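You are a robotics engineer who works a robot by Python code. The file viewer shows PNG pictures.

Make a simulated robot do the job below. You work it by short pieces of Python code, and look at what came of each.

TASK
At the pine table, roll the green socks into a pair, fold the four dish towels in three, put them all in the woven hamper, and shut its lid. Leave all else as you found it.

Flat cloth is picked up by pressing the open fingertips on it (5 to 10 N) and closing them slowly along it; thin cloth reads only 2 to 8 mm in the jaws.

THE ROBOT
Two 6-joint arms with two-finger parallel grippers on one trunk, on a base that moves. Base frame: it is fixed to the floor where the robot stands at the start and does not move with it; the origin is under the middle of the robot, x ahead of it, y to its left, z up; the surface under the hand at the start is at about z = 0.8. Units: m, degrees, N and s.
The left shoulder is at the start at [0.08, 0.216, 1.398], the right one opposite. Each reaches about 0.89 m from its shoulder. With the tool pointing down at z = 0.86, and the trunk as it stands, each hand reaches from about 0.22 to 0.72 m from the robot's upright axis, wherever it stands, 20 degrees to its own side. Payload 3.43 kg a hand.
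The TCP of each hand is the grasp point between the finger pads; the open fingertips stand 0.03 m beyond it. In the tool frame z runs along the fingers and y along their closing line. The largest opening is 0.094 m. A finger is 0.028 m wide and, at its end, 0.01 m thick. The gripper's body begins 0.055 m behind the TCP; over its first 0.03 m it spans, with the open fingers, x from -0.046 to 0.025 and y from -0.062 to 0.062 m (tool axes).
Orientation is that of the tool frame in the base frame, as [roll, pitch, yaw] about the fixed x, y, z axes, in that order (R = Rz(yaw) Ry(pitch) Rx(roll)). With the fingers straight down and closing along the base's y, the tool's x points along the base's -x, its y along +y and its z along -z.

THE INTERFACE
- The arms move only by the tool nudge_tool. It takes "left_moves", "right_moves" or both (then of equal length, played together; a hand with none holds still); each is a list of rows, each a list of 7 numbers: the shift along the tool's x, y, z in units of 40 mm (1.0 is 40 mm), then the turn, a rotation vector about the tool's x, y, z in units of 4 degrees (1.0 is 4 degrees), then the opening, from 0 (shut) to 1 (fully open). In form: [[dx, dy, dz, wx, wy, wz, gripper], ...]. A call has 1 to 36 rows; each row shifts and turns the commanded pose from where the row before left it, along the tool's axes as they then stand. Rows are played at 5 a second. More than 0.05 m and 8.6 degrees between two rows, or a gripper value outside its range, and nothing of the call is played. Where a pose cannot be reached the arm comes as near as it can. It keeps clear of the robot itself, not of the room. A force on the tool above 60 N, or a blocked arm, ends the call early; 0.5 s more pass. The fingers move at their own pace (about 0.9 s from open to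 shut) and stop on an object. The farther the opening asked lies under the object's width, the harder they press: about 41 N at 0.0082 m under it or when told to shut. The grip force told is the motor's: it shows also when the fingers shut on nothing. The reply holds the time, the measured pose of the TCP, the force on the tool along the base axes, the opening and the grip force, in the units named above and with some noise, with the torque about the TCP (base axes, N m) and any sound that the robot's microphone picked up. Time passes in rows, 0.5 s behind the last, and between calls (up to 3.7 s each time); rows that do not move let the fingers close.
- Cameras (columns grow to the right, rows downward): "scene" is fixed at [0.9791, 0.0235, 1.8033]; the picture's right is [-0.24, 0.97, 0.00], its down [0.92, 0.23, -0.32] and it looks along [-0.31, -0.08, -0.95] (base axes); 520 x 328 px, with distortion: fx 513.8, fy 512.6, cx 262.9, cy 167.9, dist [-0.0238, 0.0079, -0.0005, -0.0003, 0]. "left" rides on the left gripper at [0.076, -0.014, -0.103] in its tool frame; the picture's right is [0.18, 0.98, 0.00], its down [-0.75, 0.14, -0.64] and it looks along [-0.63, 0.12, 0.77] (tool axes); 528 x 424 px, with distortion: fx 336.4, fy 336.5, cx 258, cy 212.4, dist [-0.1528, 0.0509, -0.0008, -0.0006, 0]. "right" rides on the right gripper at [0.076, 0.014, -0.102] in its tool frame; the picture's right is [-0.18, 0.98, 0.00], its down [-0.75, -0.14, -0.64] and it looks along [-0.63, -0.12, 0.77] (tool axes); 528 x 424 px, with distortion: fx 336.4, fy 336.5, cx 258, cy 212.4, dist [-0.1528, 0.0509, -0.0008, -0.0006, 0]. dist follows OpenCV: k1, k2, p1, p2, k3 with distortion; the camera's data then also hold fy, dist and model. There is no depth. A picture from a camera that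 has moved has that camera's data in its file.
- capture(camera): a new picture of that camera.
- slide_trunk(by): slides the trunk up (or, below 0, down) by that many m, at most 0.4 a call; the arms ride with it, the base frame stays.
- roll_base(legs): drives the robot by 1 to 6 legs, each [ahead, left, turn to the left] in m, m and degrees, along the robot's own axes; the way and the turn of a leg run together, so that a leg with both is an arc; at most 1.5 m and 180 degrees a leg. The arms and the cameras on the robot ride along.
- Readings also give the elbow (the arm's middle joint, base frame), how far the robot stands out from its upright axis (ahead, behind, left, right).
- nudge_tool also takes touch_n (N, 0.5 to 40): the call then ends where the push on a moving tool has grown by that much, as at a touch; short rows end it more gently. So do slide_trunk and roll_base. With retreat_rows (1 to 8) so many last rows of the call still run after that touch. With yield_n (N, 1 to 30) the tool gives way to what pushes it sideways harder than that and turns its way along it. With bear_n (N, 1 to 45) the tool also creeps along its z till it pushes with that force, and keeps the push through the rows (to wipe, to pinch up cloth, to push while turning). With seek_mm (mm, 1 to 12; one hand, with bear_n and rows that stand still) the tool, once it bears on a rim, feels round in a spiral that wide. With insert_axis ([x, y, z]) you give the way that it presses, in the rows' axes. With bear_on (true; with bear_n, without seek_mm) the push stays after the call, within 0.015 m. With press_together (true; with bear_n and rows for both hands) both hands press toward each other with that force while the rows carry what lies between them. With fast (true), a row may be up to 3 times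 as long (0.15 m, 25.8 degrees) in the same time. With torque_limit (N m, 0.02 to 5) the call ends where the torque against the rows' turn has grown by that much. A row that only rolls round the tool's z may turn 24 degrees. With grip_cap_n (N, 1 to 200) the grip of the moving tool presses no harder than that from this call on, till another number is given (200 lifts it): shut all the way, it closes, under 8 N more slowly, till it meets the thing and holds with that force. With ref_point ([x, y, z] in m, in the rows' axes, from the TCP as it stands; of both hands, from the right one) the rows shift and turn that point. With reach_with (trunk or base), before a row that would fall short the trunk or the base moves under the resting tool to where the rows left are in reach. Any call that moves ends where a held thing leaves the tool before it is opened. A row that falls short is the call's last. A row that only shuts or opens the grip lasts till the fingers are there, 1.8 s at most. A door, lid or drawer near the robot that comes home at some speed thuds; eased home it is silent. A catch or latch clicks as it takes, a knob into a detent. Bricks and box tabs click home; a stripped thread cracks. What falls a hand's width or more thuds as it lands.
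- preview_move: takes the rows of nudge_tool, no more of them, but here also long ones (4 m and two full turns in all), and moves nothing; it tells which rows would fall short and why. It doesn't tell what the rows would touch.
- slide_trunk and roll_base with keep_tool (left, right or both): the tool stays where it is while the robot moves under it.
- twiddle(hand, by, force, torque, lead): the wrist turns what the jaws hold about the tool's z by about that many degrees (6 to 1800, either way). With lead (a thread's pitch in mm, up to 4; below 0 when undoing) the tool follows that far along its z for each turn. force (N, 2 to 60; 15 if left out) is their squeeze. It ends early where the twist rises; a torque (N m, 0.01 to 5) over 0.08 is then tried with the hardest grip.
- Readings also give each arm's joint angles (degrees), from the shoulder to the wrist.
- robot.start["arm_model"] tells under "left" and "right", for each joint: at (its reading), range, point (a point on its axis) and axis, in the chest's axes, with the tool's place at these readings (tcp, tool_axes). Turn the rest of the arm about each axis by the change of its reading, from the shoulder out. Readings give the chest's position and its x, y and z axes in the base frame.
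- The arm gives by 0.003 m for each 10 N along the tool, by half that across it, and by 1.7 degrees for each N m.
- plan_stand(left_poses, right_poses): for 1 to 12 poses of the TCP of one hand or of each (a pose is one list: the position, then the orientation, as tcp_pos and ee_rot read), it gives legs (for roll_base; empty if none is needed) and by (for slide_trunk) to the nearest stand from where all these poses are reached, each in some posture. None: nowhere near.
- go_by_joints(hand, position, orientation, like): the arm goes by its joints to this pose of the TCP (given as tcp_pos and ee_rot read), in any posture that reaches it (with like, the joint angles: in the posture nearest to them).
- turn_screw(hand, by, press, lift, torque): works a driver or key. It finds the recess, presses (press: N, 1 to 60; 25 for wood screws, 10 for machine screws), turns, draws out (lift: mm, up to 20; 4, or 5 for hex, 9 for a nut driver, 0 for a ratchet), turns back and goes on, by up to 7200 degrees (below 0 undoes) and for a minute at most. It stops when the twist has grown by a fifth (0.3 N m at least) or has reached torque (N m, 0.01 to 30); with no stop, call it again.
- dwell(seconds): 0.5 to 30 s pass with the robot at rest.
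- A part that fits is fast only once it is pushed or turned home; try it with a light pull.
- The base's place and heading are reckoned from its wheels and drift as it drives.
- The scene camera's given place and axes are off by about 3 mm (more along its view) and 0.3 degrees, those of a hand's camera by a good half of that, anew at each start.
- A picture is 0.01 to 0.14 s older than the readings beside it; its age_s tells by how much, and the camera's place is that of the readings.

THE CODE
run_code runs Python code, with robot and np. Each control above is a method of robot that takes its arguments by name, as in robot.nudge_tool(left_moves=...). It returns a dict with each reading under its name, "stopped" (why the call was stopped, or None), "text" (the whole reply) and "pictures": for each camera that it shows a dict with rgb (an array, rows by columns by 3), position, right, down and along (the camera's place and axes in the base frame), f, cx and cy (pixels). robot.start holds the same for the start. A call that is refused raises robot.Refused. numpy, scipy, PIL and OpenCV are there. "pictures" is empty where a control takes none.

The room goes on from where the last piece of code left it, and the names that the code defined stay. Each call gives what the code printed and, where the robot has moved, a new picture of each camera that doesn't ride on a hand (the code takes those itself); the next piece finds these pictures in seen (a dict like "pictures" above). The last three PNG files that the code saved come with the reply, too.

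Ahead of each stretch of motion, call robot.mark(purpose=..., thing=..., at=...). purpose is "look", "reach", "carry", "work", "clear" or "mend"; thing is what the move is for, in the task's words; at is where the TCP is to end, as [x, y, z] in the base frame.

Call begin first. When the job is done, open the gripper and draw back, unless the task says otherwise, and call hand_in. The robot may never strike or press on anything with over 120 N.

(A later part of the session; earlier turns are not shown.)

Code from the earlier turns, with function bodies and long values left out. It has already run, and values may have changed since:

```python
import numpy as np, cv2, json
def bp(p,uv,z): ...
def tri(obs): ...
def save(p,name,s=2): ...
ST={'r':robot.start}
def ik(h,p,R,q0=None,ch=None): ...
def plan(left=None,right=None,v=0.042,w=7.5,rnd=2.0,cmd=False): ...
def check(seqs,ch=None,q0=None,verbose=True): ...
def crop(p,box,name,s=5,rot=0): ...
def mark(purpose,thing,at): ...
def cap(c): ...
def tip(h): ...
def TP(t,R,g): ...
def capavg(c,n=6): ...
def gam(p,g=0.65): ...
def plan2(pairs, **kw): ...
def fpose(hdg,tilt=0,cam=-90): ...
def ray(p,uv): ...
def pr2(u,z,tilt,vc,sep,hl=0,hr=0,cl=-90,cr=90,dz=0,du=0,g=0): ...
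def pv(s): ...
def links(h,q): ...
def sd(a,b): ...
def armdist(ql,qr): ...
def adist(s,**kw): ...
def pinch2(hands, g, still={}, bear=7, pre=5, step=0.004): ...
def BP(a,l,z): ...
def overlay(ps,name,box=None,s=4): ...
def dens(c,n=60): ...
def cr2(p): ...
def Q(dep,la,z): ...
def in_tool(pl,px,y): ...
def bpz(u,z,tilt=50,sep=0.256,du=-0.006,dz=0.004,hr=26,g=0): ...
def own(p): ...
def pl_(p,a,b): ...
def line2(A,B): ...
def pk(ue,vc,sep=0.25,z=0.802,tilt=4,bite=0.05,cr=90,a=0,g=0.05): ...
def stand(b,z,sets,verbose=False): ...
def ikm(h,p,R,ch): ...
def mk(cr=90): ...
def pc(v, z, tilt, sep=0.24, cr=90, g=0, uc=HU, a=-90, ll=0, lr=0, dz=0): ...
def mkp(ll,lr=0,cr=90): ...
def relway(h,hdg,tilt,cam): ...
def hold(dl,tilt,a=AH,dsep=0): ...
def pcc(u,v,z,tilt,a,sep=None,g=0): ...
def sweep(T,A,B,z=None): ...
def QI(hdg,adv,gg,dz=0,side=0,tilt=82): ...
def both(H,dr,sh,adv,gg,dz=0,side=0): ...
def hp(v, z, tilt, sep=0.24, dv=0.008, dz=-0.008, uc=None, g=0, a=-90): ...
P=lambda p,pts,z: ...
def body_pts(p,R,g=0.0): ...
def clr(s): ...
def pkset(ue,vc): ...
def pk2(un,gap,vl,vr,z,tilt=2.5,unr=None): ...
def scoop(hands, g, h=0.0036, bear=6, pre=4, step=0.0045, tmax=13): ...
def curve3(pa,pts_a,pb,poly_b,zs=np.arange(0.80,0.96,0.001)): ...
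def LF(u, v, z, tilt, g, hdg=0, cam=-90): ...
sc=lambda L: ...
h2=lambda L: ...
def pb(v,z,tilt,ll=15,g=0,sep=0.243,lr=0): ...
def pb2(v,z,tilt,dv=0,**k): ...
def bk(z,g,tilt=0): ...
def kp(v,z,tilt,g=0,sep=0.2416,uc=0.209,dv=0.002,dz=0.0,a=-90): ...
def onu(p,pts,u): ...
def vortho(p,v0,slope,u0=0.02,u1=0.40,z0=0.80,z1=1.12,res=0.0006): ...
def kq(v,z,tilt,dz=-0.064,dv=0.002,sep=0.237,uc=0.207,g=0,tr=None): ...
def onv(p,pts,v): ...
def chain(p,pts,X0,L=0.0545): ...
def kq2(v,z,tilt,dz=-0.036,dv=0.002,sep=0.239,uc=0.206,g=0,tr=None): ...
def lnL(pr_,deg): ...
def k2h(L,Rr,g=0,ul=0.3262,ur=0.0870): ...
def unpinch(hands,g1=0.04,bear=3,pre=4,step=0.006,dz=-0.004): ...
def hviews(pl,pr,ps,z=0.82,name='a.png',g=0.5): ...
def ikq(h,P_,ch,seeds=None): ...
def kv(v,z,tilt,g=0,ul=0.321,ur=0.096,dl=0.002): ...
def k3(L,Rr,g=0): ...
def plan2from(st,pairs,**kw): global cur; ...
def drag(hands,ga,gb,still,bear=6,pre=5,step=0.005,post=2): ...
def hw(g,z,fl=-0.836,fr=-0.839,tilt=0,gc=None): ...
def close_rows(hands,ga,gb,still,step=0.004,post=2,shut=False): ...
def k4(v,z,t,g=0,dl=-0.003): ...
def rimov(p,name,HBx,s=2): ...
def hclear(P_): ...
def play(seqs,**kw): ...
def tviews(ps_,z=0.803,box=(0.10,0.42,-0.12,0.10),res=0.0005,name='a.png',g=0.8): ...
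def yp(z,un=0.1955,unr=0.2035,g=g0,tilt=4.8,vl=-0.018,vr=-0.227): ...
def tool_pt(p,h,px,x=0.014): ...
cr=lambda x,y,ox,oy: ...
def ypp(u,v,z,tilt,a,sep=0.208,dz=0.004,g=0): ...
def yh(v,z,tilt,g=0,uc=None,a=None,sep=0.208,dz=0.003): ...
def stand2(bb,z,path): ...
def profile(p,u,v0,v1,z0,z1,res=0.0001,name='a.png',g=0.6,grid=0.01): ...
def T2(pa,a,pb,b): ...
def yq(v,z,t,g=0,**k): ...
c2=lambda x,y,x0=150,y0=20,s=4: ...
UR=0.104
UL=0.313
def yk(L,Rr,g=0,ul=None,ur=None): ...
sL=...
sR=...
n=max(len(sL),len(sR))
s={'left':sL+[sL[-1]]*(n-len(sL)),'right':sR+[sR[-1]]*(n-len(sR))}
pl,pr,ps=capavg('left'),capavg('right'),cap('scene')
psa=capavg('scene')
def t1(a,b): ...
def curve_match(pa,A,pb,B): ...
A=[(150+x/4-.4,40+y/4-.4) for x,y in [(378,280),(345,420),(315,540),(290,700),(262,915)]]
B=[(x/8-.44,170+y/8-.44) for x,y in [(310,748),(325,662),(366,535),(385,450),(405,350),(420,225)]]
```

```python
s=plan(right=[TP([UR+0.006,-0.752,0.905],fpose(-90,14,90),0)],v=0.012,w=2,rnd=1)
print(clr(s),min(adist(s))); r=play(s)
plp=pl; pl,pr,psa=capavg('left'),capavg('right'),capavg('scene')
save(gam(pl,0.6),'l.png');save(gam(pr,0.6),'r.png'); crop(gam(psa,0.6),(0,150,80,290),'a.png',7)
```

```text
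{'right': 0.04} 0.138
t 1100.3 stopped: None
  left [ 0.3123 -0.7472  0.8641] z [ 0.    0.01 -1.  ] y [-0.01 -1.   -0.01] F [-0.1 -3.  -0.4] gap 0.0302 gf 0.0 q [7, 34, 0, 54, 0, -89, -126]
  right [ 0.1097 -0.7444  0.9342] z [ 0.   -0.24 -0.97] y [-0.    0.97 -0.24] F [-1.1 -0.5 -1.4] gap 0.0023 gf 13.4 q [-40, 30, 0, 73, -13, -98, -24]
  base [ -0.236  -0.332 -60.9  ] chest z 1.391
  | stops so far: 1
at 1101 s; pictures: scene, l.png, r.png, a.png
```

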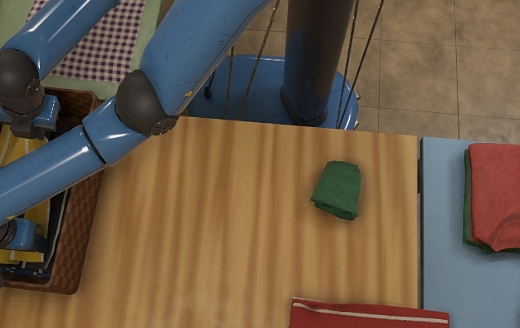

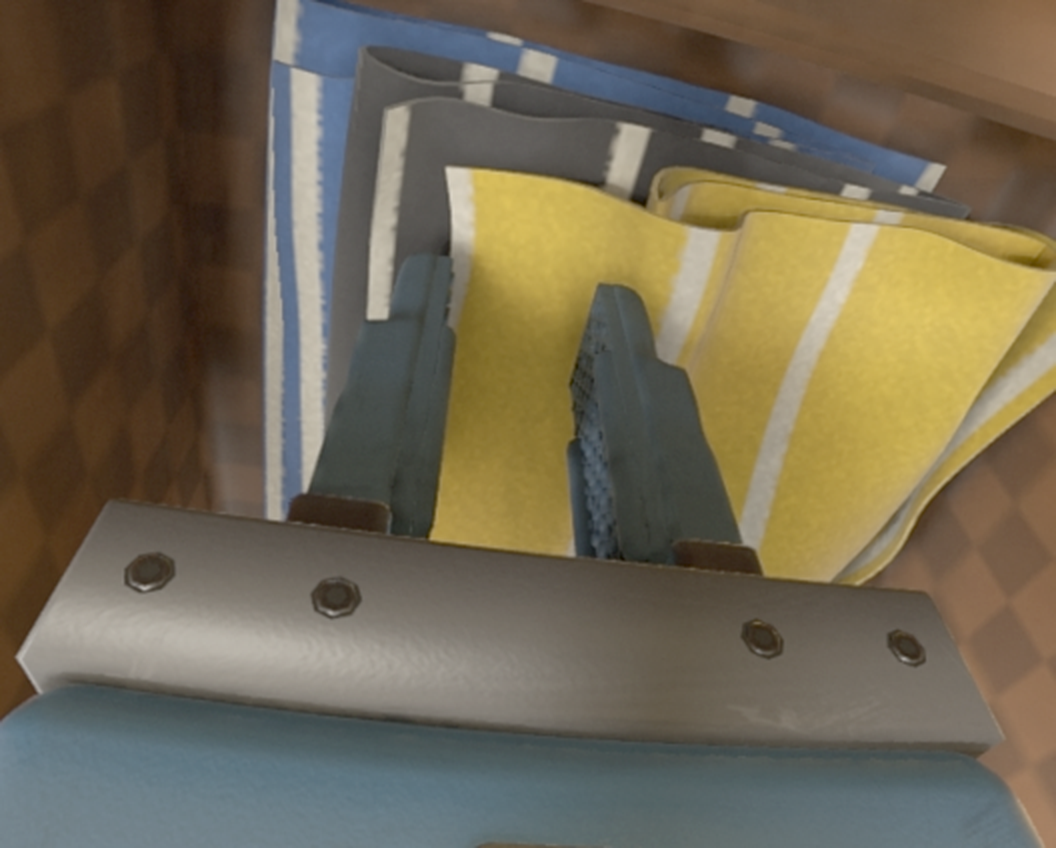

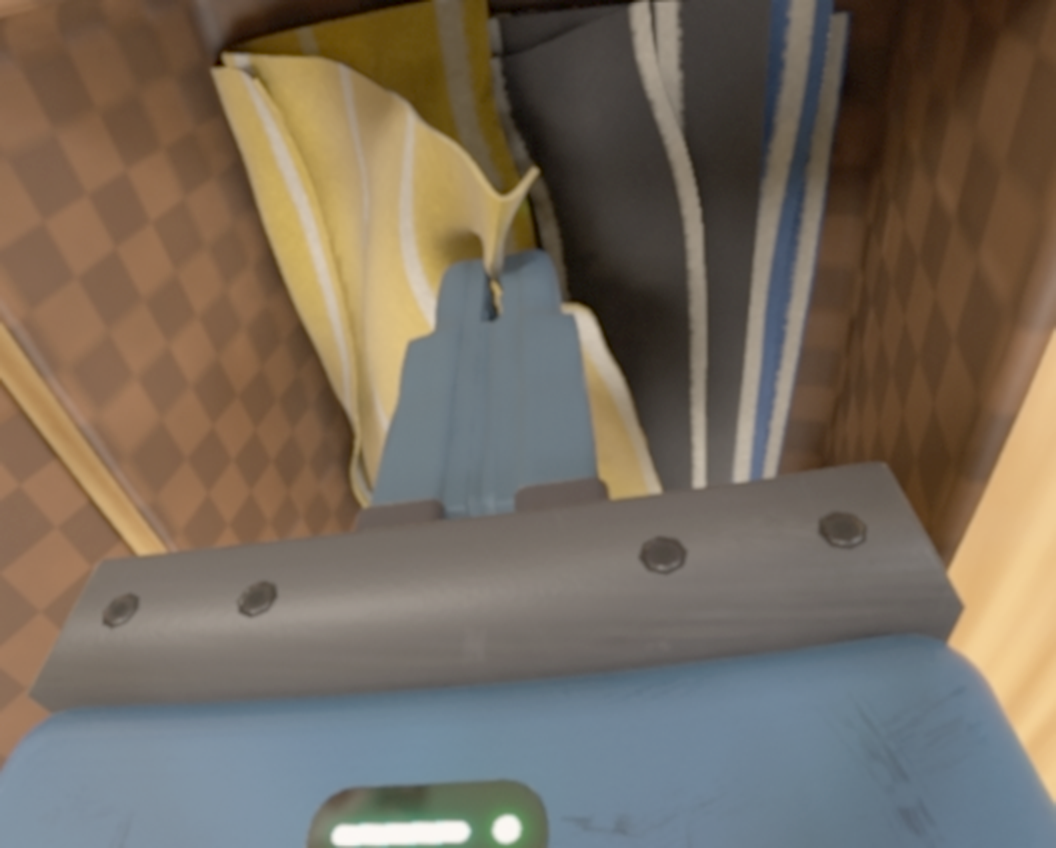

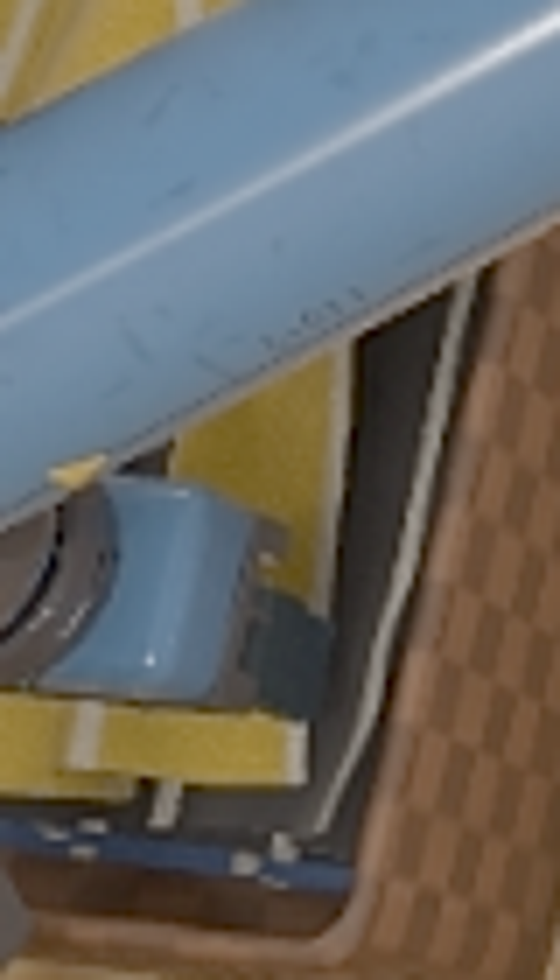

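```python
A=[(x/2,y/2) for x,y in [(592,315),(615,365),(632,410),(648,452),(661,490)]]
B=[(x/7-.43,150+y/7-.43) for x,y in [(308,785),(308,722),(331,615),(338,520),(348,430),(357,340),(375,150),(390,0)]]
curve_match(pr,A,psa,B)
print(t1((446/2,167/2),(308/7-.43,150+785/7-.43)), P(pl,[(446,167),(450,255)],0.819))
for z in (0.819,0.829): print([bp(psa,b,z)[0].round(3) for b in B[:6]])
```

```text
[ 0.2145 -0.7722  0.7395] 0.0
[ 0.2189 -0.7559  0.7766] 0.0
[ 0.2307 -0.7467  0.795 ] 0.0
[ 0.2398 -0.7382  0.8128] 0.0
[ 0.2515 -0.732   0.8244] 0.0
(array([ 0.3325, -0.7273,  0.8124]), array([0.0022, 0.0022])) [array([ 0.337, -0.727,  0.819]), array([ 0.316, -0.73 ,  0.819])]
[array([ 0.331, -0.726,  0.819]), array([ 0.314, -0.729,  0.819]), array([ 0.284, -0.73 ,  0.819]), array([ 0.258, -0.734,  0.819]), array([ 0.232, -0.736,  0.819]), array([ 0.206, -0.74 ,  0.819])]
[array([ 0.332, -0.721,  0.829]), array([ 0.315, -0.725,  0.829]), array([ 0.286, -0.725,  0.829]), array([ 0.26 , -0.729,  0.829]), array([ 0.234, -0.732,  0.829]), array([ 0.208, -0.735,  0.829])]
at 1101 s; pictures: none, as the robot has not moved
```

```python
UL=0.284
g=0.032/0.094
sL=plan(left=[TP([0.30,-0.738,0.842],fpose(-90,2,-90),g),TP([UL,-0.7365,0.838],fpose(-90,3,-90),g),TP([UL,-0.7365,0.819],fpose(-90,3,-90),g)],v=0.007,rnd=1)
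print(clr(sL),min(adist(sL))); r=play(sL)
pl,pr,psa=capavg('left'),capavg('right'),capavg('scene')
crop(gam(pl,0.6),(150,20,400,270),'a.png',4);save(gam(pr,0.6),'r.png')
```

```text
{'left': 0.015} 0.134
t 1102.7 stopped: None
  left [ 0.2846 -0.7342  0.8489] z [-0.   -0.06 -1.  ] y [ 0.   -1.    0.06] F [-0.5 -2.2  1.8] gap 0.0302 gf 0.1 q [6, 27, 0, 64, 2, -88, -125]
  right [ 0.1099 -0.7446  0.9339] z [ 0.   -0.24 -0.97] y [-0.    0.97 -0.24] F [-1.7 -0.4 -0.8] gap 0.0023 gf 13.5 q [-40, 30, 0, 73, -13, -98, -24]
  base [ -0.236  -0.332 -60.9  ] chest z 1.391
  | stops so far: 1
at 1103 s; pictures: scene, a.png, r.png
```

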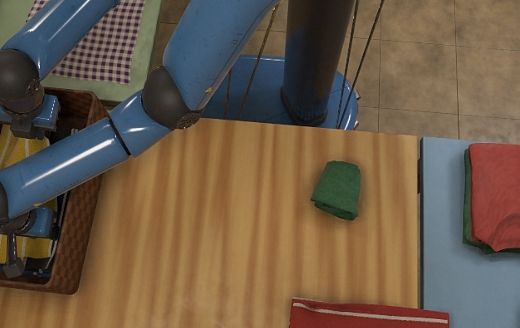

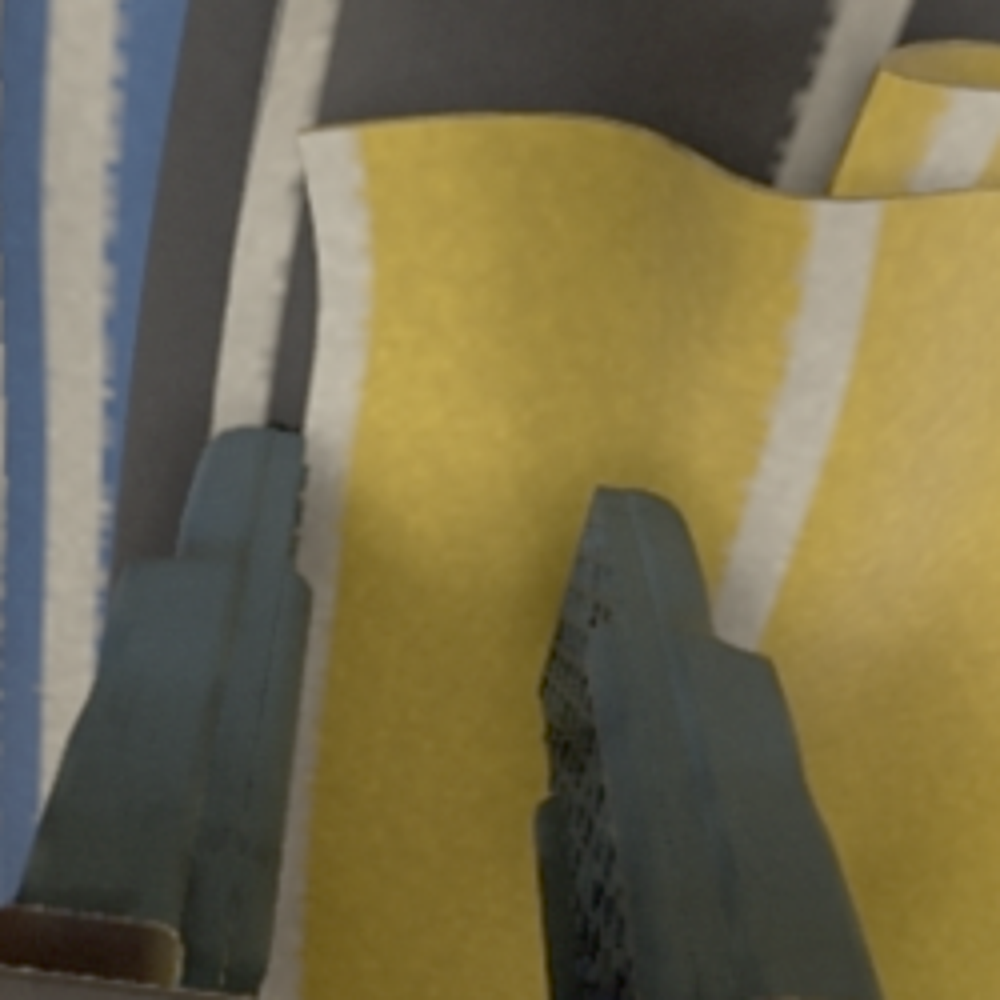

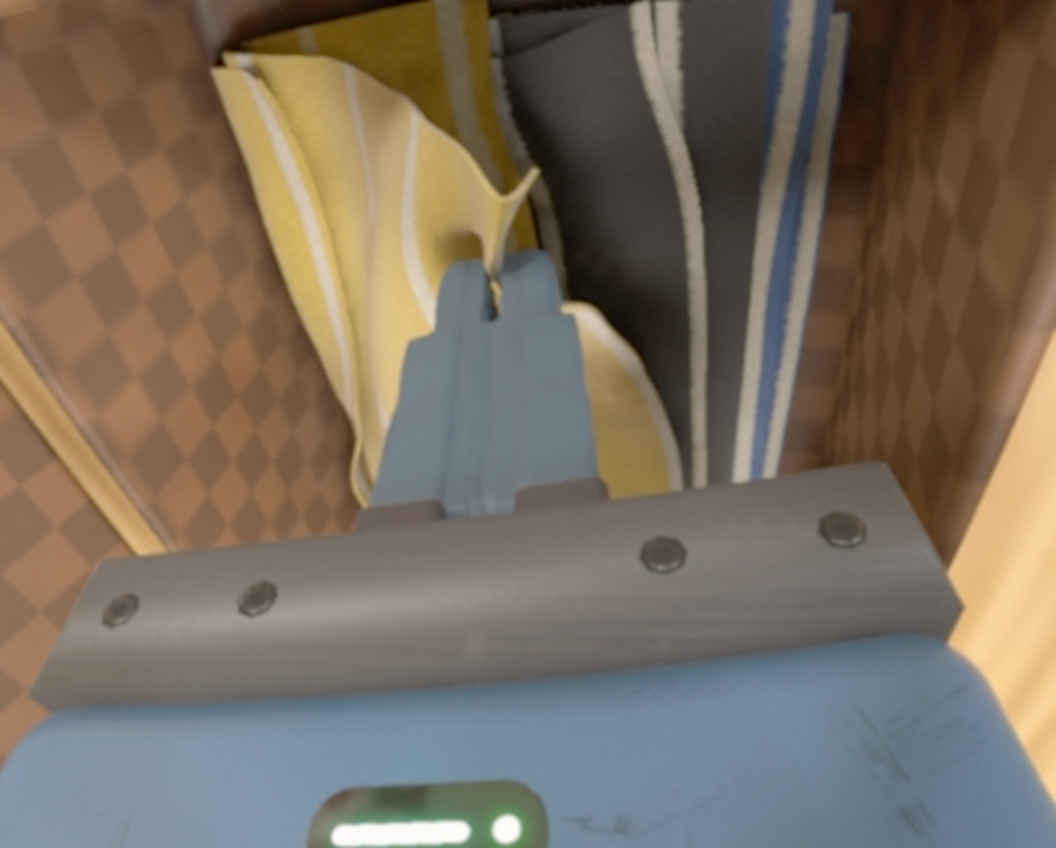

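```python
print(P(pl,[c2(303,135),c2(318,300),c2(305,430),c2(810,200)],0.819))
crop(gam(psa,0.6),(0,150,80,290),'a.png',7)
print(onv(pr,[(580,305),(620,340),(650,385),(672,435),(682,488)],-0.722))
```

```text
[array([ 0.326, -0.716,  0.819]), array([ 0.31 , -0.719,  0.819]), array([ 0.296, -0.72 ,  0.819]), array([ 0.329, -0.766,  0.819])]
[[ 0.072 -0.722  0.965]
 [ 0.092 -0.722  0.943]
 [ 0.125 -0.722  0.912]
 [ 0.179 -0.722  0.869]
 [ 0.238 -0.722  0.835]]
at 1103 s; pictures: a.png
```

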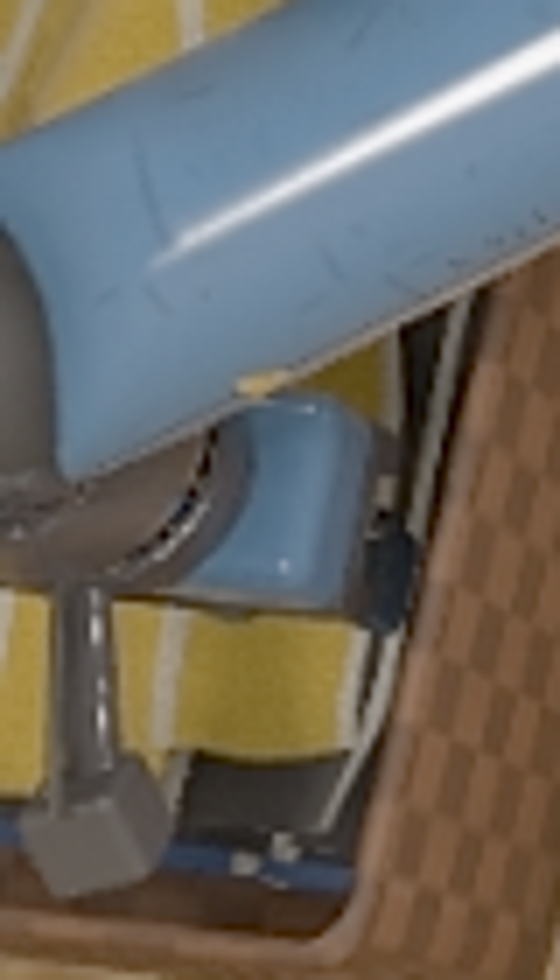

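```python
def farp(h,u,v,z,tilt,g):
    R=fpose(-90,tilt,-90 if h=='left' else 90); e=R[:,1]*(1 if h=='left' else -1)   # toward far finger
    return TP(np.array([u,v,z])-e*g/2,R,g/0.094)
seq=[farp('left',UL,-0.7515,0.8182,1,0.030),farp('left',UL,-0.7515,0.817,-1,0.030),farp('left',UL,-0.7515,0.817,-3,0.027),farp('left',UL,-0.7515,0.8173,-6,0.024),farp('left',UL,-0.7515,0.8176,-9,0.021),farp('left',UL,-0.7515,0.8178,-10,0.018)]
s={'left':seq+[seq[-1]]}
print(clr(s),min(adist(s))); r=play(s)
pl=capavg('left')
crop(gam(pl,0.6),(150,20,400,270),'a.png',4)
```

```text
{'left': 0.011} 0.108
t 1104.5 stopped: None
  left [ 0.2836 -0.7479  0.8494] z [ 0.    0.17 -0.98] y [ 0.   -0.98 -0.17] F [ 1.2 -1.7  0.6] gap 0.018 gf 0.0 q [2, 39, 0, 43, -5, -90, -121]
  right [ 0.1098 -0.7446  0.9339] z [ 0.   -0.24 -0.97] y [-0.    0.97 -0.24] F [-1.6  0.1 -1. ] gap 0.0023 gf 13.2 q [-40, 30, 0, 73, -13, -98, -24]
  base [ -0.236  -0.332 -60.9  ] chest z 1.391
  | stops so far: 1
at 1105 s; pictures: scene, a.png
```

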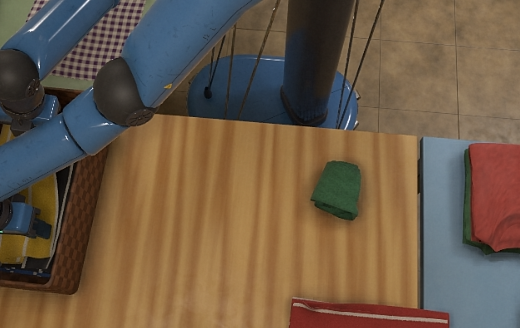

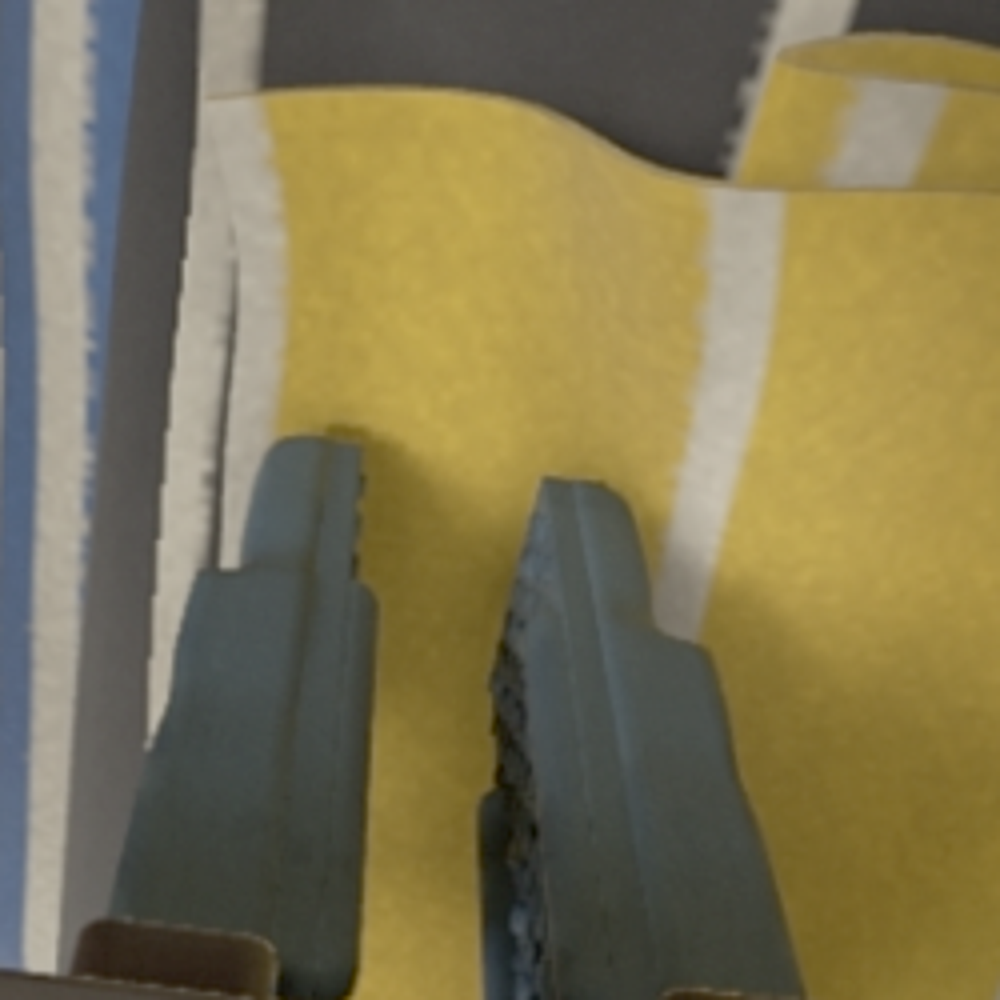

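```python
F_=lambda v,z,t,g: farp('left',UL,v,z,t,g)
seq=[F_(-0.7515,0.8166,-10,0.018),F_(-0.7555,0.8164,-10,0.022),F_(-0.7595,0.8164,-10,0.03),F_(-0.7595,0.816,-9,0.038),F_(-0.7595,0.8155,-8,0.043),F_(-0.7595,0.815,-7,0.043)]
s={'left':seq+[seq[-1]]}
print(clr(s),min(adist(s))); r=play(s)
pl=capavg('left')
crop(gam(pl,0.6),(130,20,400,270),'a.png',4)
```

```text
{'left': 0.011} 0.107
t 1106.3 stopped: None
  left [ 0.284  -0.7426  0.8475] z [ 0.    0.12 -0.99] y [ 0.   -0.99 -0.12] F [-0.9 -3.4  1.9] gap 0.0429 gf 1.1 q [3, 36, 0, 49, -4, -91, -122]
  right [ 0.1098 -0.7447  0.9339] z [ 0.   -0.24 -0.97] y [-0.    0.97 -0.24] F [-1.5  0.1 -1. ] gap 0.0023 gf 13.5 q [-40, 30, 0, 73, -13, -98, -24]
  base [ -0.236  -0.332 -60.9  ] chest z 1.391
  | stops so far: 1
at 1106 s; pictures: scene, a.png
```

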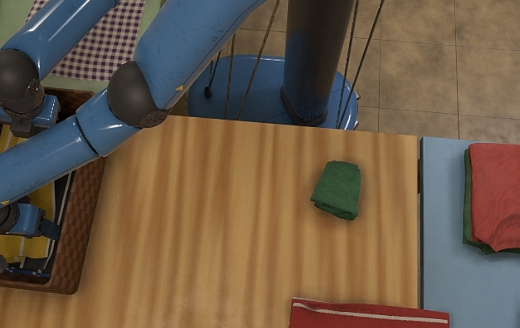

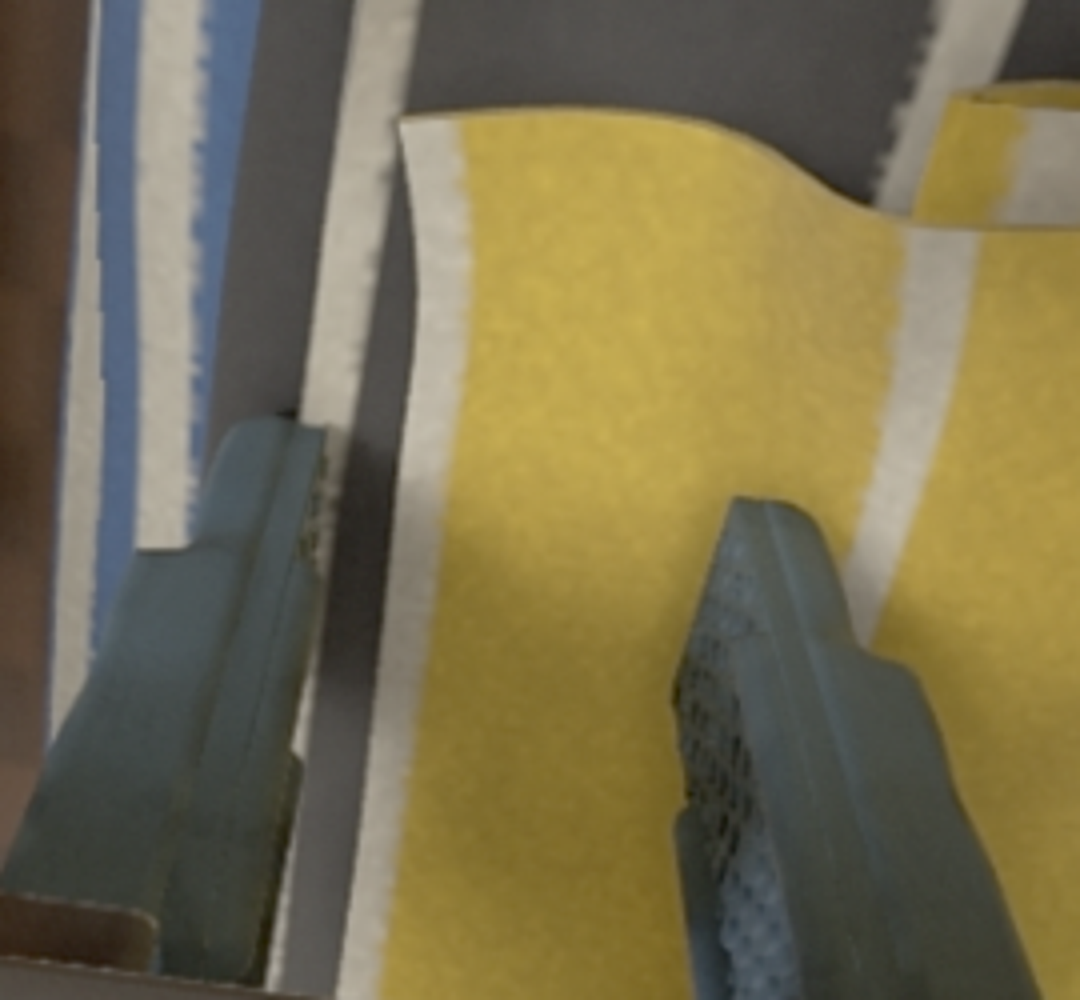

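```python
seq=[F_(-0.7595,0.8142,-5,0.042),F_(-0.7595,0.8135,-3.5,0.040),F_(-0.7595,0.8132,-3.5,0.037),F_(-0.7595,0.8132,-3.8,0.034),F_(-0.7595,0.8132,-4.2,0.031),F_(-0.7595,0.8132,-4.6,0.028),F_(-0.7595,0.8132,-5,0.025)]
s={'left':seq+[seq[-1]]}
r=play(s); print(tip('left'))
pl=capavg('left')
crop(gam(pl,0.6),(130,20,400,270),'a.png',4)
```

```text
t 1108.1 stopped: None
  left [ 0.2843 -0.7488  0.8448] z [-0.01  0.08 -1.  ] y [ 0.   -1.   -0.08] F [-0.8  1.2  3.8] gap 0.0249 gf 0.0 q [4, 36, 0, 49, -2, -88, -122]
  right [ 0.1098 -0.7442  0.9342] z [ 0.   -0.24 -0.97] y [-0.    0.97 -0.24] F [-1.8 -0.  -1.3] gap 0.0023 gf 13.5 q [-40, 30, 0, 73, -13, -98, -23]
  base [ -0.236  -0.332 -60.9  ] chest z 1.3911
  | stops so far: 1
[ 0.2841 -0.7463  0.8149]
at 1108 s; pictures: scene, a.png
```

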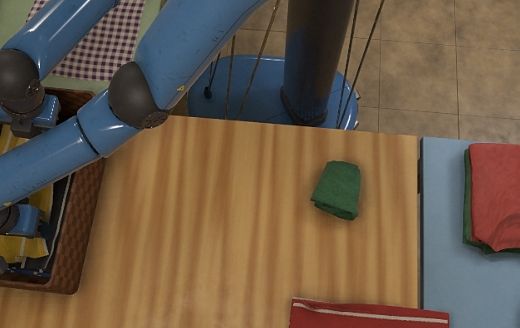

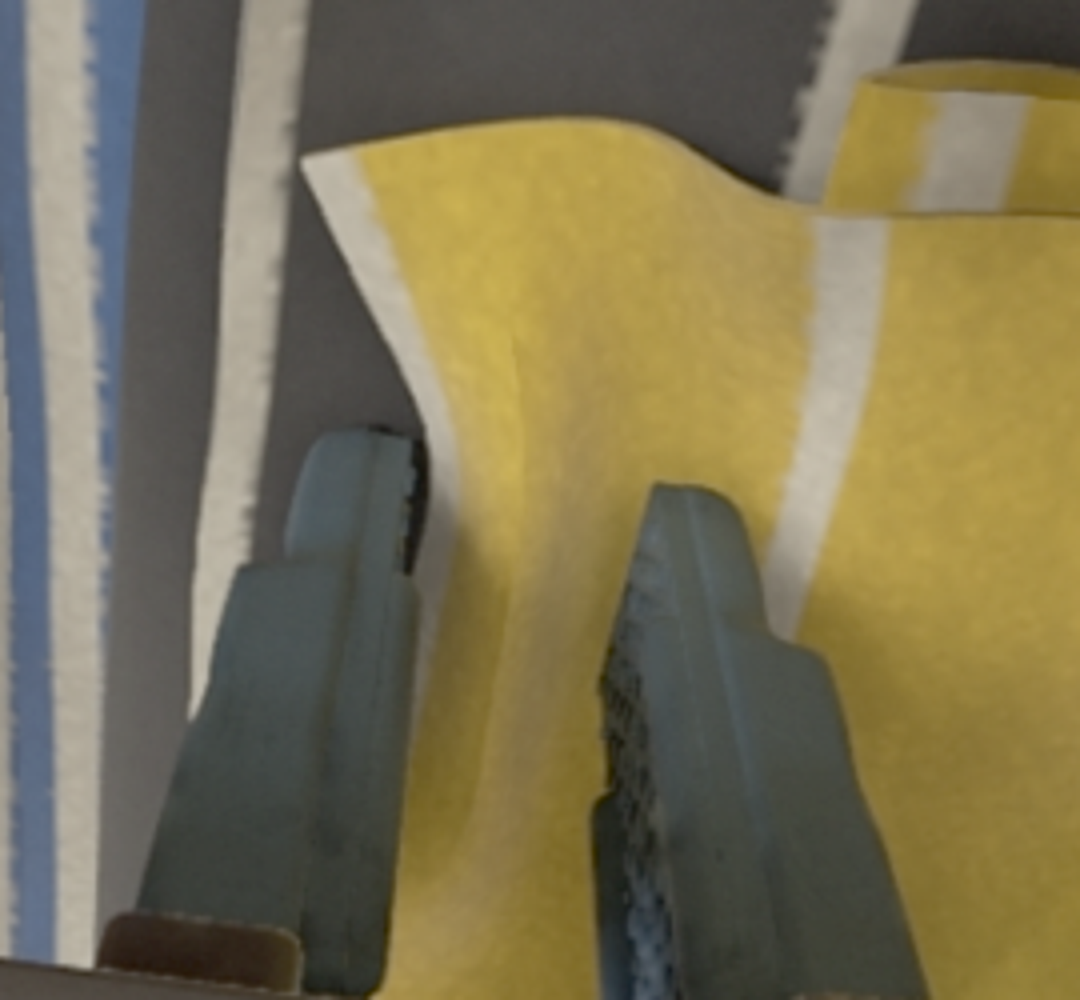

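```python
seq=[F_(-0.7595,0.8132,-5,0.021),F_(-0.7595,0.8134,-5,0.017),F_(-0.7595,0.814,-5,0.0125)]
p,R,_=F_(-0.7595,0.8148,-5,0.006); seq.append((p,R,0)); p,R,_=F_(-0.7595,0.8155,-5,0.002); seq+=[(p,R,0)]*4
s={'left':seq}
r=play(s); print(tip('left'))
pl=capavg('left')
crop(gam(pl,0.6),(130,20,400,270),'a.png',4)
```

```text
t 1109.8 stopped: None
  left [ 0.2844 -0.7615  0.8446] z [ 0.    0.09 -1.  ] y [-0.01 -1.   -0.09] F [-1.1  1.1  1.5] gap 0.0023 gf 41.1 q [3, 38, 0, 43, -3, -86, -121]
  right [ 0.1098 -0.7444  0.934 ] z [ 0.   -0.24 -0.97] y [-0.    0.97 -0.24] F [-1.6  0.4 -0.7] gap 0.0023 gf 13.0 q [-40, 30, 0, 73, -13, -98, -24]
  base [ -0.236  -0.332 -60.9  ] chest z 1.391
  | stops so far: 1
[ 0.2844 -0.7588  0.8147]
at 1110 s; pictures: scene, a.png
```

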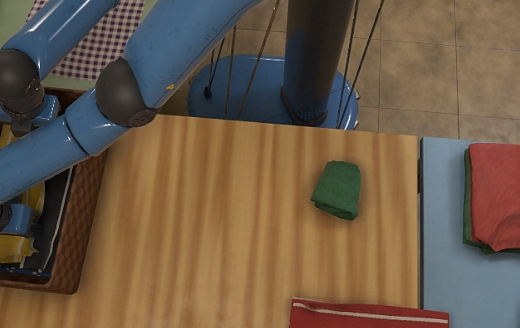

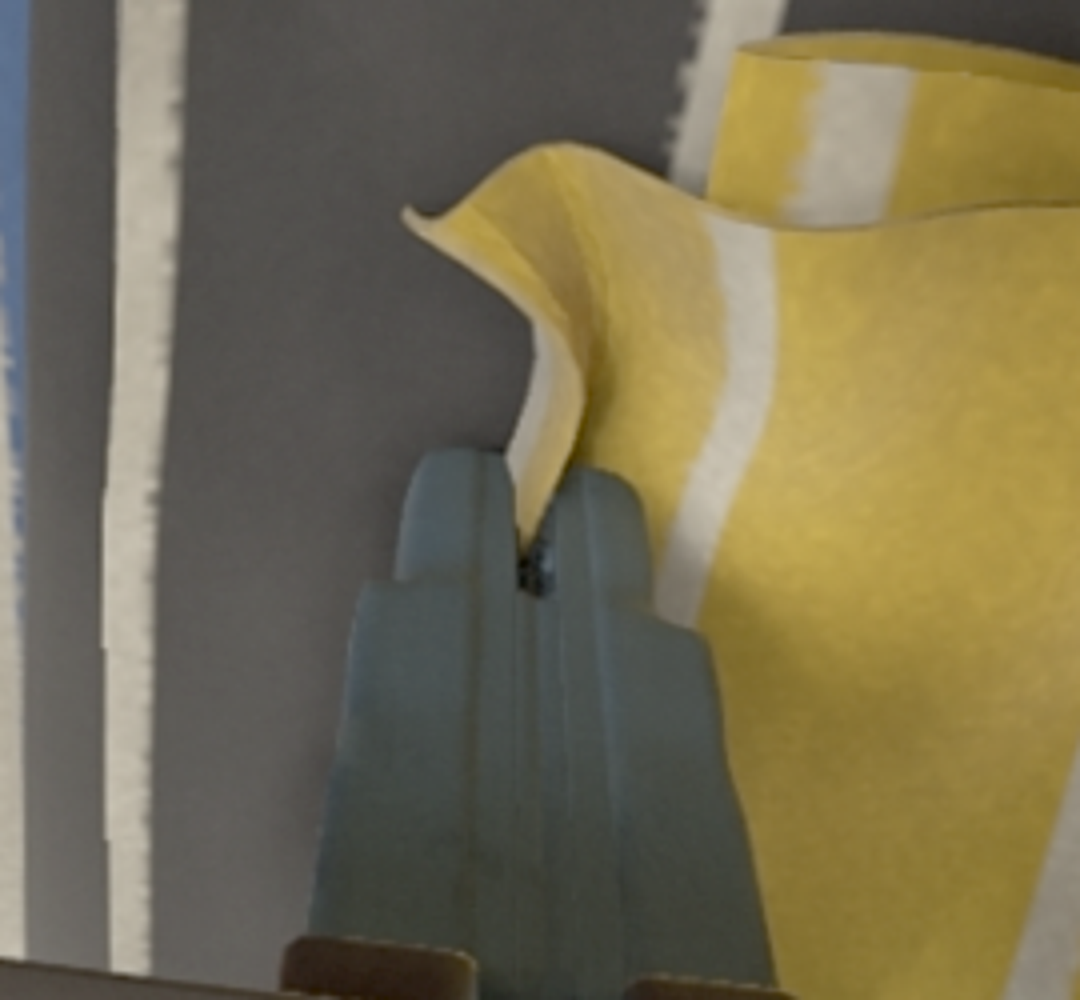

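```python
print([ (j['range']) for j in robot.start['arm_model']['left']['joints']] if 'joints' in robot.start['arm_model']['left'] else robot.start['arm_model']['left'])
UL,UR=0.301,0.107; DD=0.021
def yy(v,z,t,g=0,ca=0):
    # right tips at (v,z); the left grip is deeper, so it sits DD further along the cloth (ca: cloth angle from the vertical, toward -v)
    return yk((v-DD*np.sin(np.radians(ca))-0.003,z-DD*np.cos(np.radians(ca)),t),(v,z,t),g)
path=[yy(-0.745,0.93,18,ca=20),yy(-0.70,1.0,32,ca=15),yy(-0.64,1.07,42,ca=15),yy(-0.60,1.10,48,ca=15)]
s=plan2(path,v=0.025,w=4); print(clr(s),min(adist(s))); o=check(s)
```

```text
{'at': [6.11, 26.72, 0.0, 87.29, 0.0, -113.91, -6.07], 'range': [[-107.0, 107.0], [-66.0, 124.0], [0.0, 0.0], [2.0, 147.0], [-164.0, 164.0], [-115.0, 115.0], [-172.0, 172.0]], 'point': [[0.0796, 0.2156, 0.1021], [0.0796, 0.2156, 0.0002], [0.1283, 0.2208, -0.0969], [0.2746, 0.2365, -0.3068], [0.3819, 0.248, -0.2992], [0.578, 0.269, -0.2113], [0.5781, 0.269, -0.2813]], 'axis': [[-0.0003, 0.0, 1.0], [0.1064, -0.9943, 0.0], [0.0, 0.0, 0.0], [0.1064, -0.9943, 0.0], [-0.9082, -0.0972, -0.4072], [0.1064, -0.9943, 0.0], [-0.0021, -0.0002, 1.0]], 'slides': [False, False, False, False, False, False, False], 'tcp': [0.5784, 0.269, -0.4163], 'tool_axes': [[-1.0, -0.0008, -0.0021], [-0.0008, 1.0, 0.0002], [0.0021, 0.0002, -1.0]]}
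{'left': 0.015, 'right': 0.053} 0.112
left 17 rows; worst err 0.0000 at 13 qmin [   3.    8.    0.   47.   -2. -105. -132.] qmax [  38.   37.    0.  127.   45.  -87. -122.] end [  38.    8.    0.  127.   45. -105. -132.]
right 17 rows; worst err 0.0159 at 16 qmin [ -71.   27.    0.   73.  -58. -115.  -23.] qmax [-41.  30.   0.  95. -13. -98. -22.] end [ -71.   30.    0.   95.  -58. -115.  -23.]
at 1110 s; pictures: none, as the robot has not moved
```

```python
ch=None
for v,z in [(-0.70,1.0),(-0.66,1.05),(-0.63,1.08),(-0.61,1.10),(-0.60,1.07),(-0.70,1.10),(-0.78,1.05),(-0.85,0.98),(-0.865,0.96)]:
    out=[]
    for t in (25,35,45,55,65):
        L,Rr=yy(v,z,t,ca=15)
        ql,el=ik('left',L[0],L[1],[20,15,0,100,25,-95,-130],None); qr,er=ik('right',Rr[0],Rr[1],[-55,28,0,85,-35,-105,-23],None)
        out.append((t,int(ql[5]),int(qr[5]),round(max(el,er),3),min(clr({'left':[L],'right':[Rr]}).values())))
    print(v,z,out)
print([l for l in ST['r']['text'].split('\n') if 'trunk' in l])
```

```text
-0.7 1.0 [(25, -102, -111, np.float64(0.0), 0.057), (35, -94, -107, np.float64(0.0), 0.056), (45, -85, -103, np.float64(0.0), 0.055), (55, -76, -99, np.float64(0.0), 0.055), (65, -69, -96, np.float64(0.0), 0.053)]
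-0.66 1.05 [(25, -113, -114, np.float64(0.02), 0.096), (35, -104, -114, np.float64(0.005), 0.094), (45, -95, -111, np.float64(0.0), 0.093), (55, -86, -107, np.float64(0.0), 0.091), (65, -78, -104, np.float64(0.0), 0.09)]
-0.63 1.08 [(25, -114, -114, np.float64(0.04), 0.129), (35, -111, -114, np.float64(0.024), 0.127), (45, -102, -114, np.float64(0.007), 0.125), (55, -93, -112, np.float64(0.0), 0.123), (65, -85, -108, np.float64(0.0), 0.122)]
-0.61 1.1 [(25, -114, -114, np.float64(0.052), 0.154), (35, -114, -114, np.float64(0.036), 0.152), (45, -107, -114, np.float64(0.018), 0.15), (55, -98, -114, np.float64(0.001), 0.148), (65, -89, -111, np.float64(0.0), 0.146)]
-0.6 1.07 [(25, -114, -114, np.float64(0.041), 0.13), (35, -112, -114, np.float64(0.026), 0.128), (45, -103, -114, np.float64(0.011), 0.126), (55, -95, -114, np.float64(0.0), 0.124), (65, -88, -110, np.float64(0.0), 0.122)]
-0.7 1.1 [(25, -114, -114, np.float64(0.034), 0.15), (35, -109, -114, np.float64(0.015), 0.148), (45, -99, -113, np.float64(0.0), 0.147), (55, -89, -108, np.float64(0.0), 0.146), (65, -79, -103, np.float64(0.0), 0.145)]
-0.78 1.05 [(25, -103, -112, np.float64(0.0), 0.103), (35, -95, -107, np.float64(0.0), 0.104), (45, -85, -102, np.float64(0.0), 0.106), (55, -76, -96, np.float64(0.0), 0.108), (65, -66, -92, np.float64(0.0), 0.096)]
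-0.85 0.98 [(25, -85, -97, np.float64(0.0), 0.024), (35, -78, -93, np.float64(0.0), 0.026), (45, -69, -88, np.float64(0.0), 0.027), (55, -60, -83, np.float64(0.0), 0.029), (65, -51, -79, np.float64(0.0), 0.031)]
-0.865 0.96 [(25, -80, -93, np.float64(0.0), 0.007), (35, -73, -89, np.float64(0.0), 0.008), (45, -65, -84, np.float64(0.0), 0.01), (55, -56, -79, np.float64(0.0), 0.012), (65, -47, -76, np.float64(0.0), 0.014)]
['trunk travel left (down, up): [-0.723, 0.117]']
at 1110 s; pictures: none, as the robot has not moved
```

```python
sL=plan(left=[TP([0.286,-0.757,0.85],fpose(-90,4,-90),0),yy(-0.742,0.925,18,ca=20)[0],yy(-0.705,0.995,34,ca=15)[0]],v=0.02,w=4)
n=len(sL['left'])
s=plan2([(TP([0.288,-0.757,0.86],fpose(-90,6,-90),0),TP([0.108,-0.75,0.907],fpose(-90,14,90),0)),yy(-0.742,0.925,19,ca=20),yy(-0.705,0.995,34,ca=15)],v=0.018,w=4)
print(clr(s),min(adist(s))); o=check(s)
mark('mend','yellow dish towel',s['left'][-1][0])
r=play(s)
pl,pr,ps=capavg('left',3),capavg('right',3),cap('scene')
save(gam(pl,0.6),'l.png');save(gam(pr,0.6),'r.png')
```

```text
{'left': 0.015, 'right': 0.053} 0.112
left 12 rows; worst err 0.0000 at 3 qmin [   3.   14.    0.   47.   -2.  -94. -130.] qmax [  19.   37.    0.  105.   24.  -87. -122.] end [  19.   14.    0.  105.   24.  -94. -130.]
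right 12 rows; worst err 0.0000 at 2 qmin [ -53.   27.    0.   73.  -35. -107.  -23.] qmax [-40.  30.   0.  89. -13. -98. -21.] end [ -53.   27.    0.   89.  -35. -107.  -21.]
t 1112.7 stopped: None
  left [ 0.3    -0.6967  0.9991] z [ 0.   -0.56 -0.83] y [ 0.   -0.83  0.56] F [-0.4 -3.4 -1.6] gap 0.0023 gf 40.8 q [19, 14, 0, 105, 24, -94, -130]
  right [ 0.1073 -0.6885  1.0204] z [-0.   -0.56 -0.83] y [-0.    0.83 -0.56] F [-0.8 -1.1 -2.6] gap 0.0023 gf 12.9 q [-54, 27, 0, 89, -36, -107, -21]
  base [ -0.236  -0.332 -60.9  ] chest z 1.391
  | stops so far: 1
at 1113 s; pictures: scene, l.png, r.png
```

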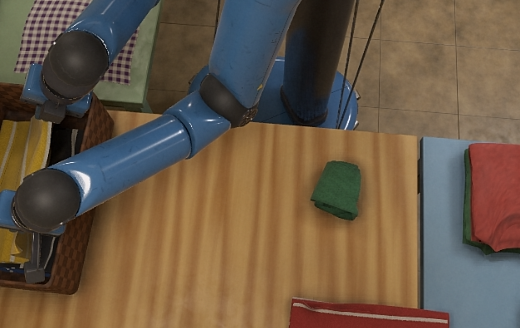

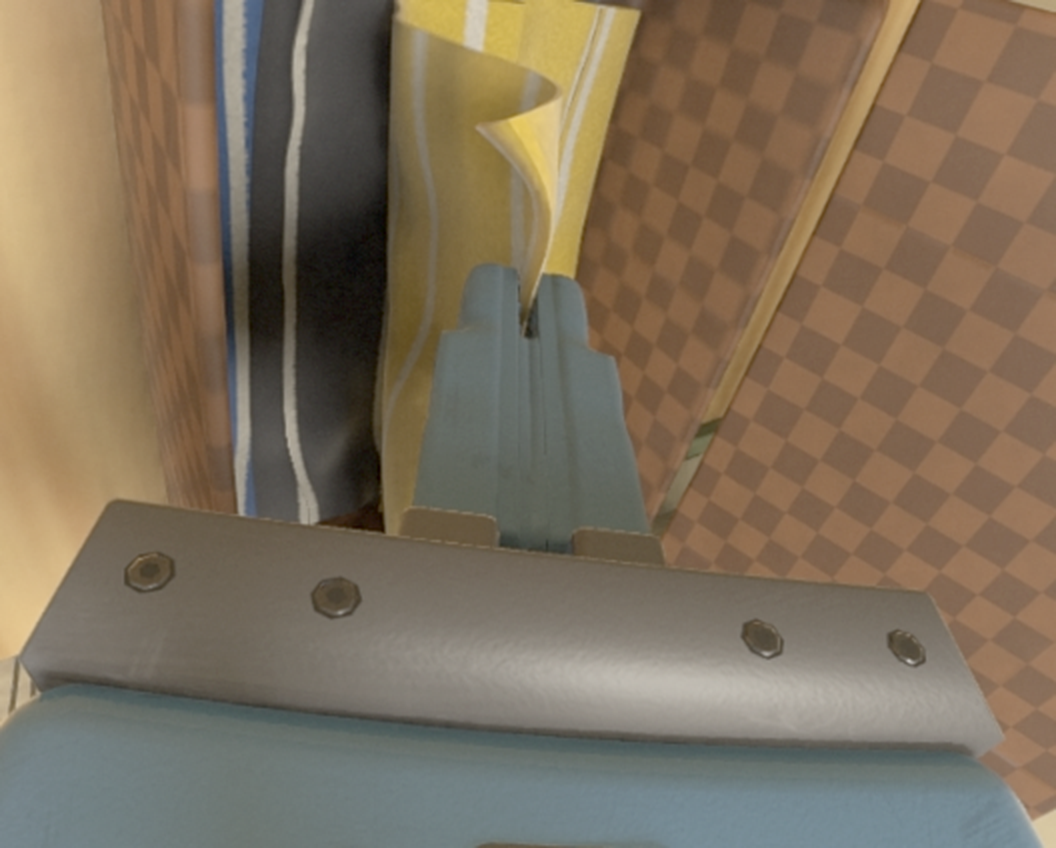

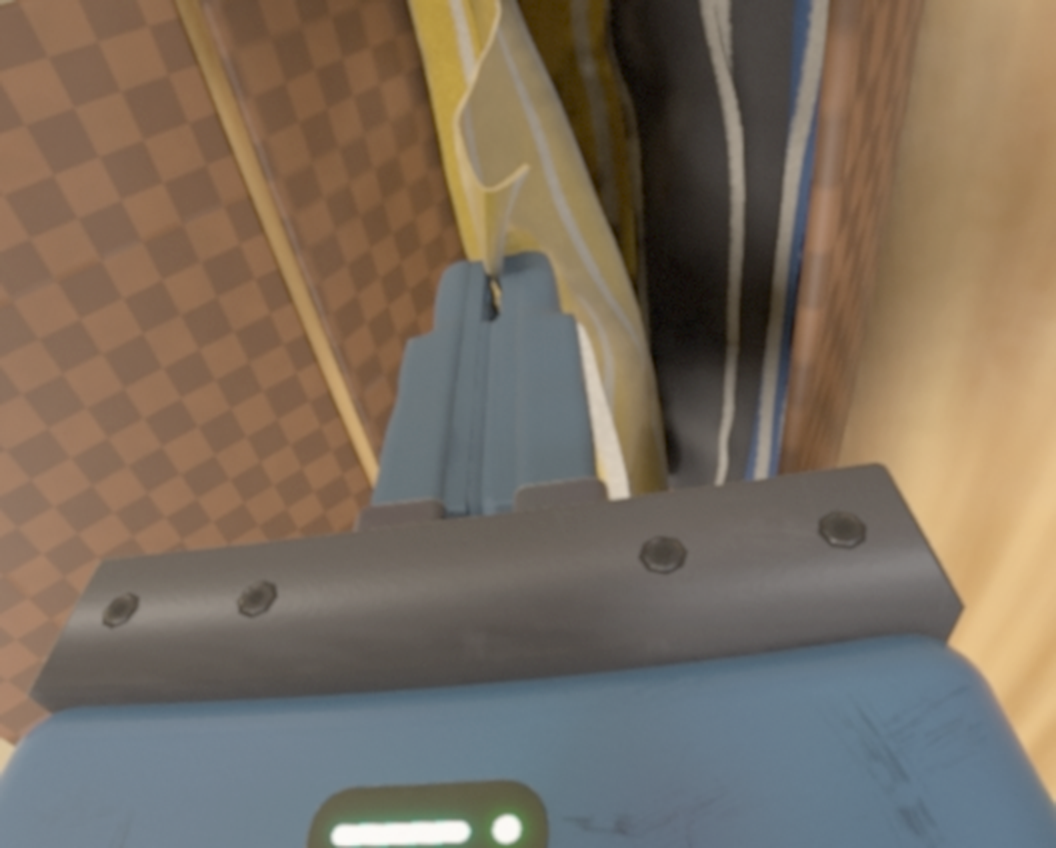

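```python
s=plan2([yy(-0.655,1.06,48,ca=15),yy(-0.625,1.085,55,ca=15)],v=0.02,w=4)
print(clr(s),min(adist(s))); o=check(s)
r=play(s)
pl,pr,ps=capavg('left',3),capavg('right',3),cap('scene')
save(gam(pl,0.6),'l.png');save(gam(pr,0.6),'r.png'); crop(gam(ps,0.6),(0,80,140,310),'a.png',4)
```

```text
{'left': 0.056, 'right': 0.072} 0.128
left 8 rows; worst err 0.0000 at 3 qmin [  19.    5.    0.  106.   25.  -95. -136.] qmax [  37.   13.    0.  123.   48.  -94. -130.] end [  37.    5.    0.  123.   48.  -95. -136.]
right 8 rows; worst err 0.0000 at 5 qmin [ -70.   27.    0.   89.  -62. -113.  -22.] qmax [ -54.   29.    0.   92.  -37. -108.  -21.] end [ -70.   29.    0.   92.  -62. -113.  -22.]
right hand would fall short: row 3, 4, 5, 6, 7, 8 (row 3: the arm would meet the robot's body; short by 0.015 m and 3.0 degrees; no clear posture reaches the last pose from here; it does with the base -0.141 m ahead and 0.141 to the left; with reach_with the robot looks for a place from which the rows are in reach)
Traceback (most recent call last):
  File "code468", line 3, in <module>
    r=play(s)
  File "code414", line 13, in play
    return _play1(seqs,**kw)
  File "code38", line 6, in play
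    if 'every row is in reach' not in t and not kw.get('force'): print(t); raise RuntimeError('preview')
                                                                           ^^^^^^^^^^^^^^^^^^^^^^^^^^^^^
RuntimeError: preview
at 1113 s; pictures: scene
```

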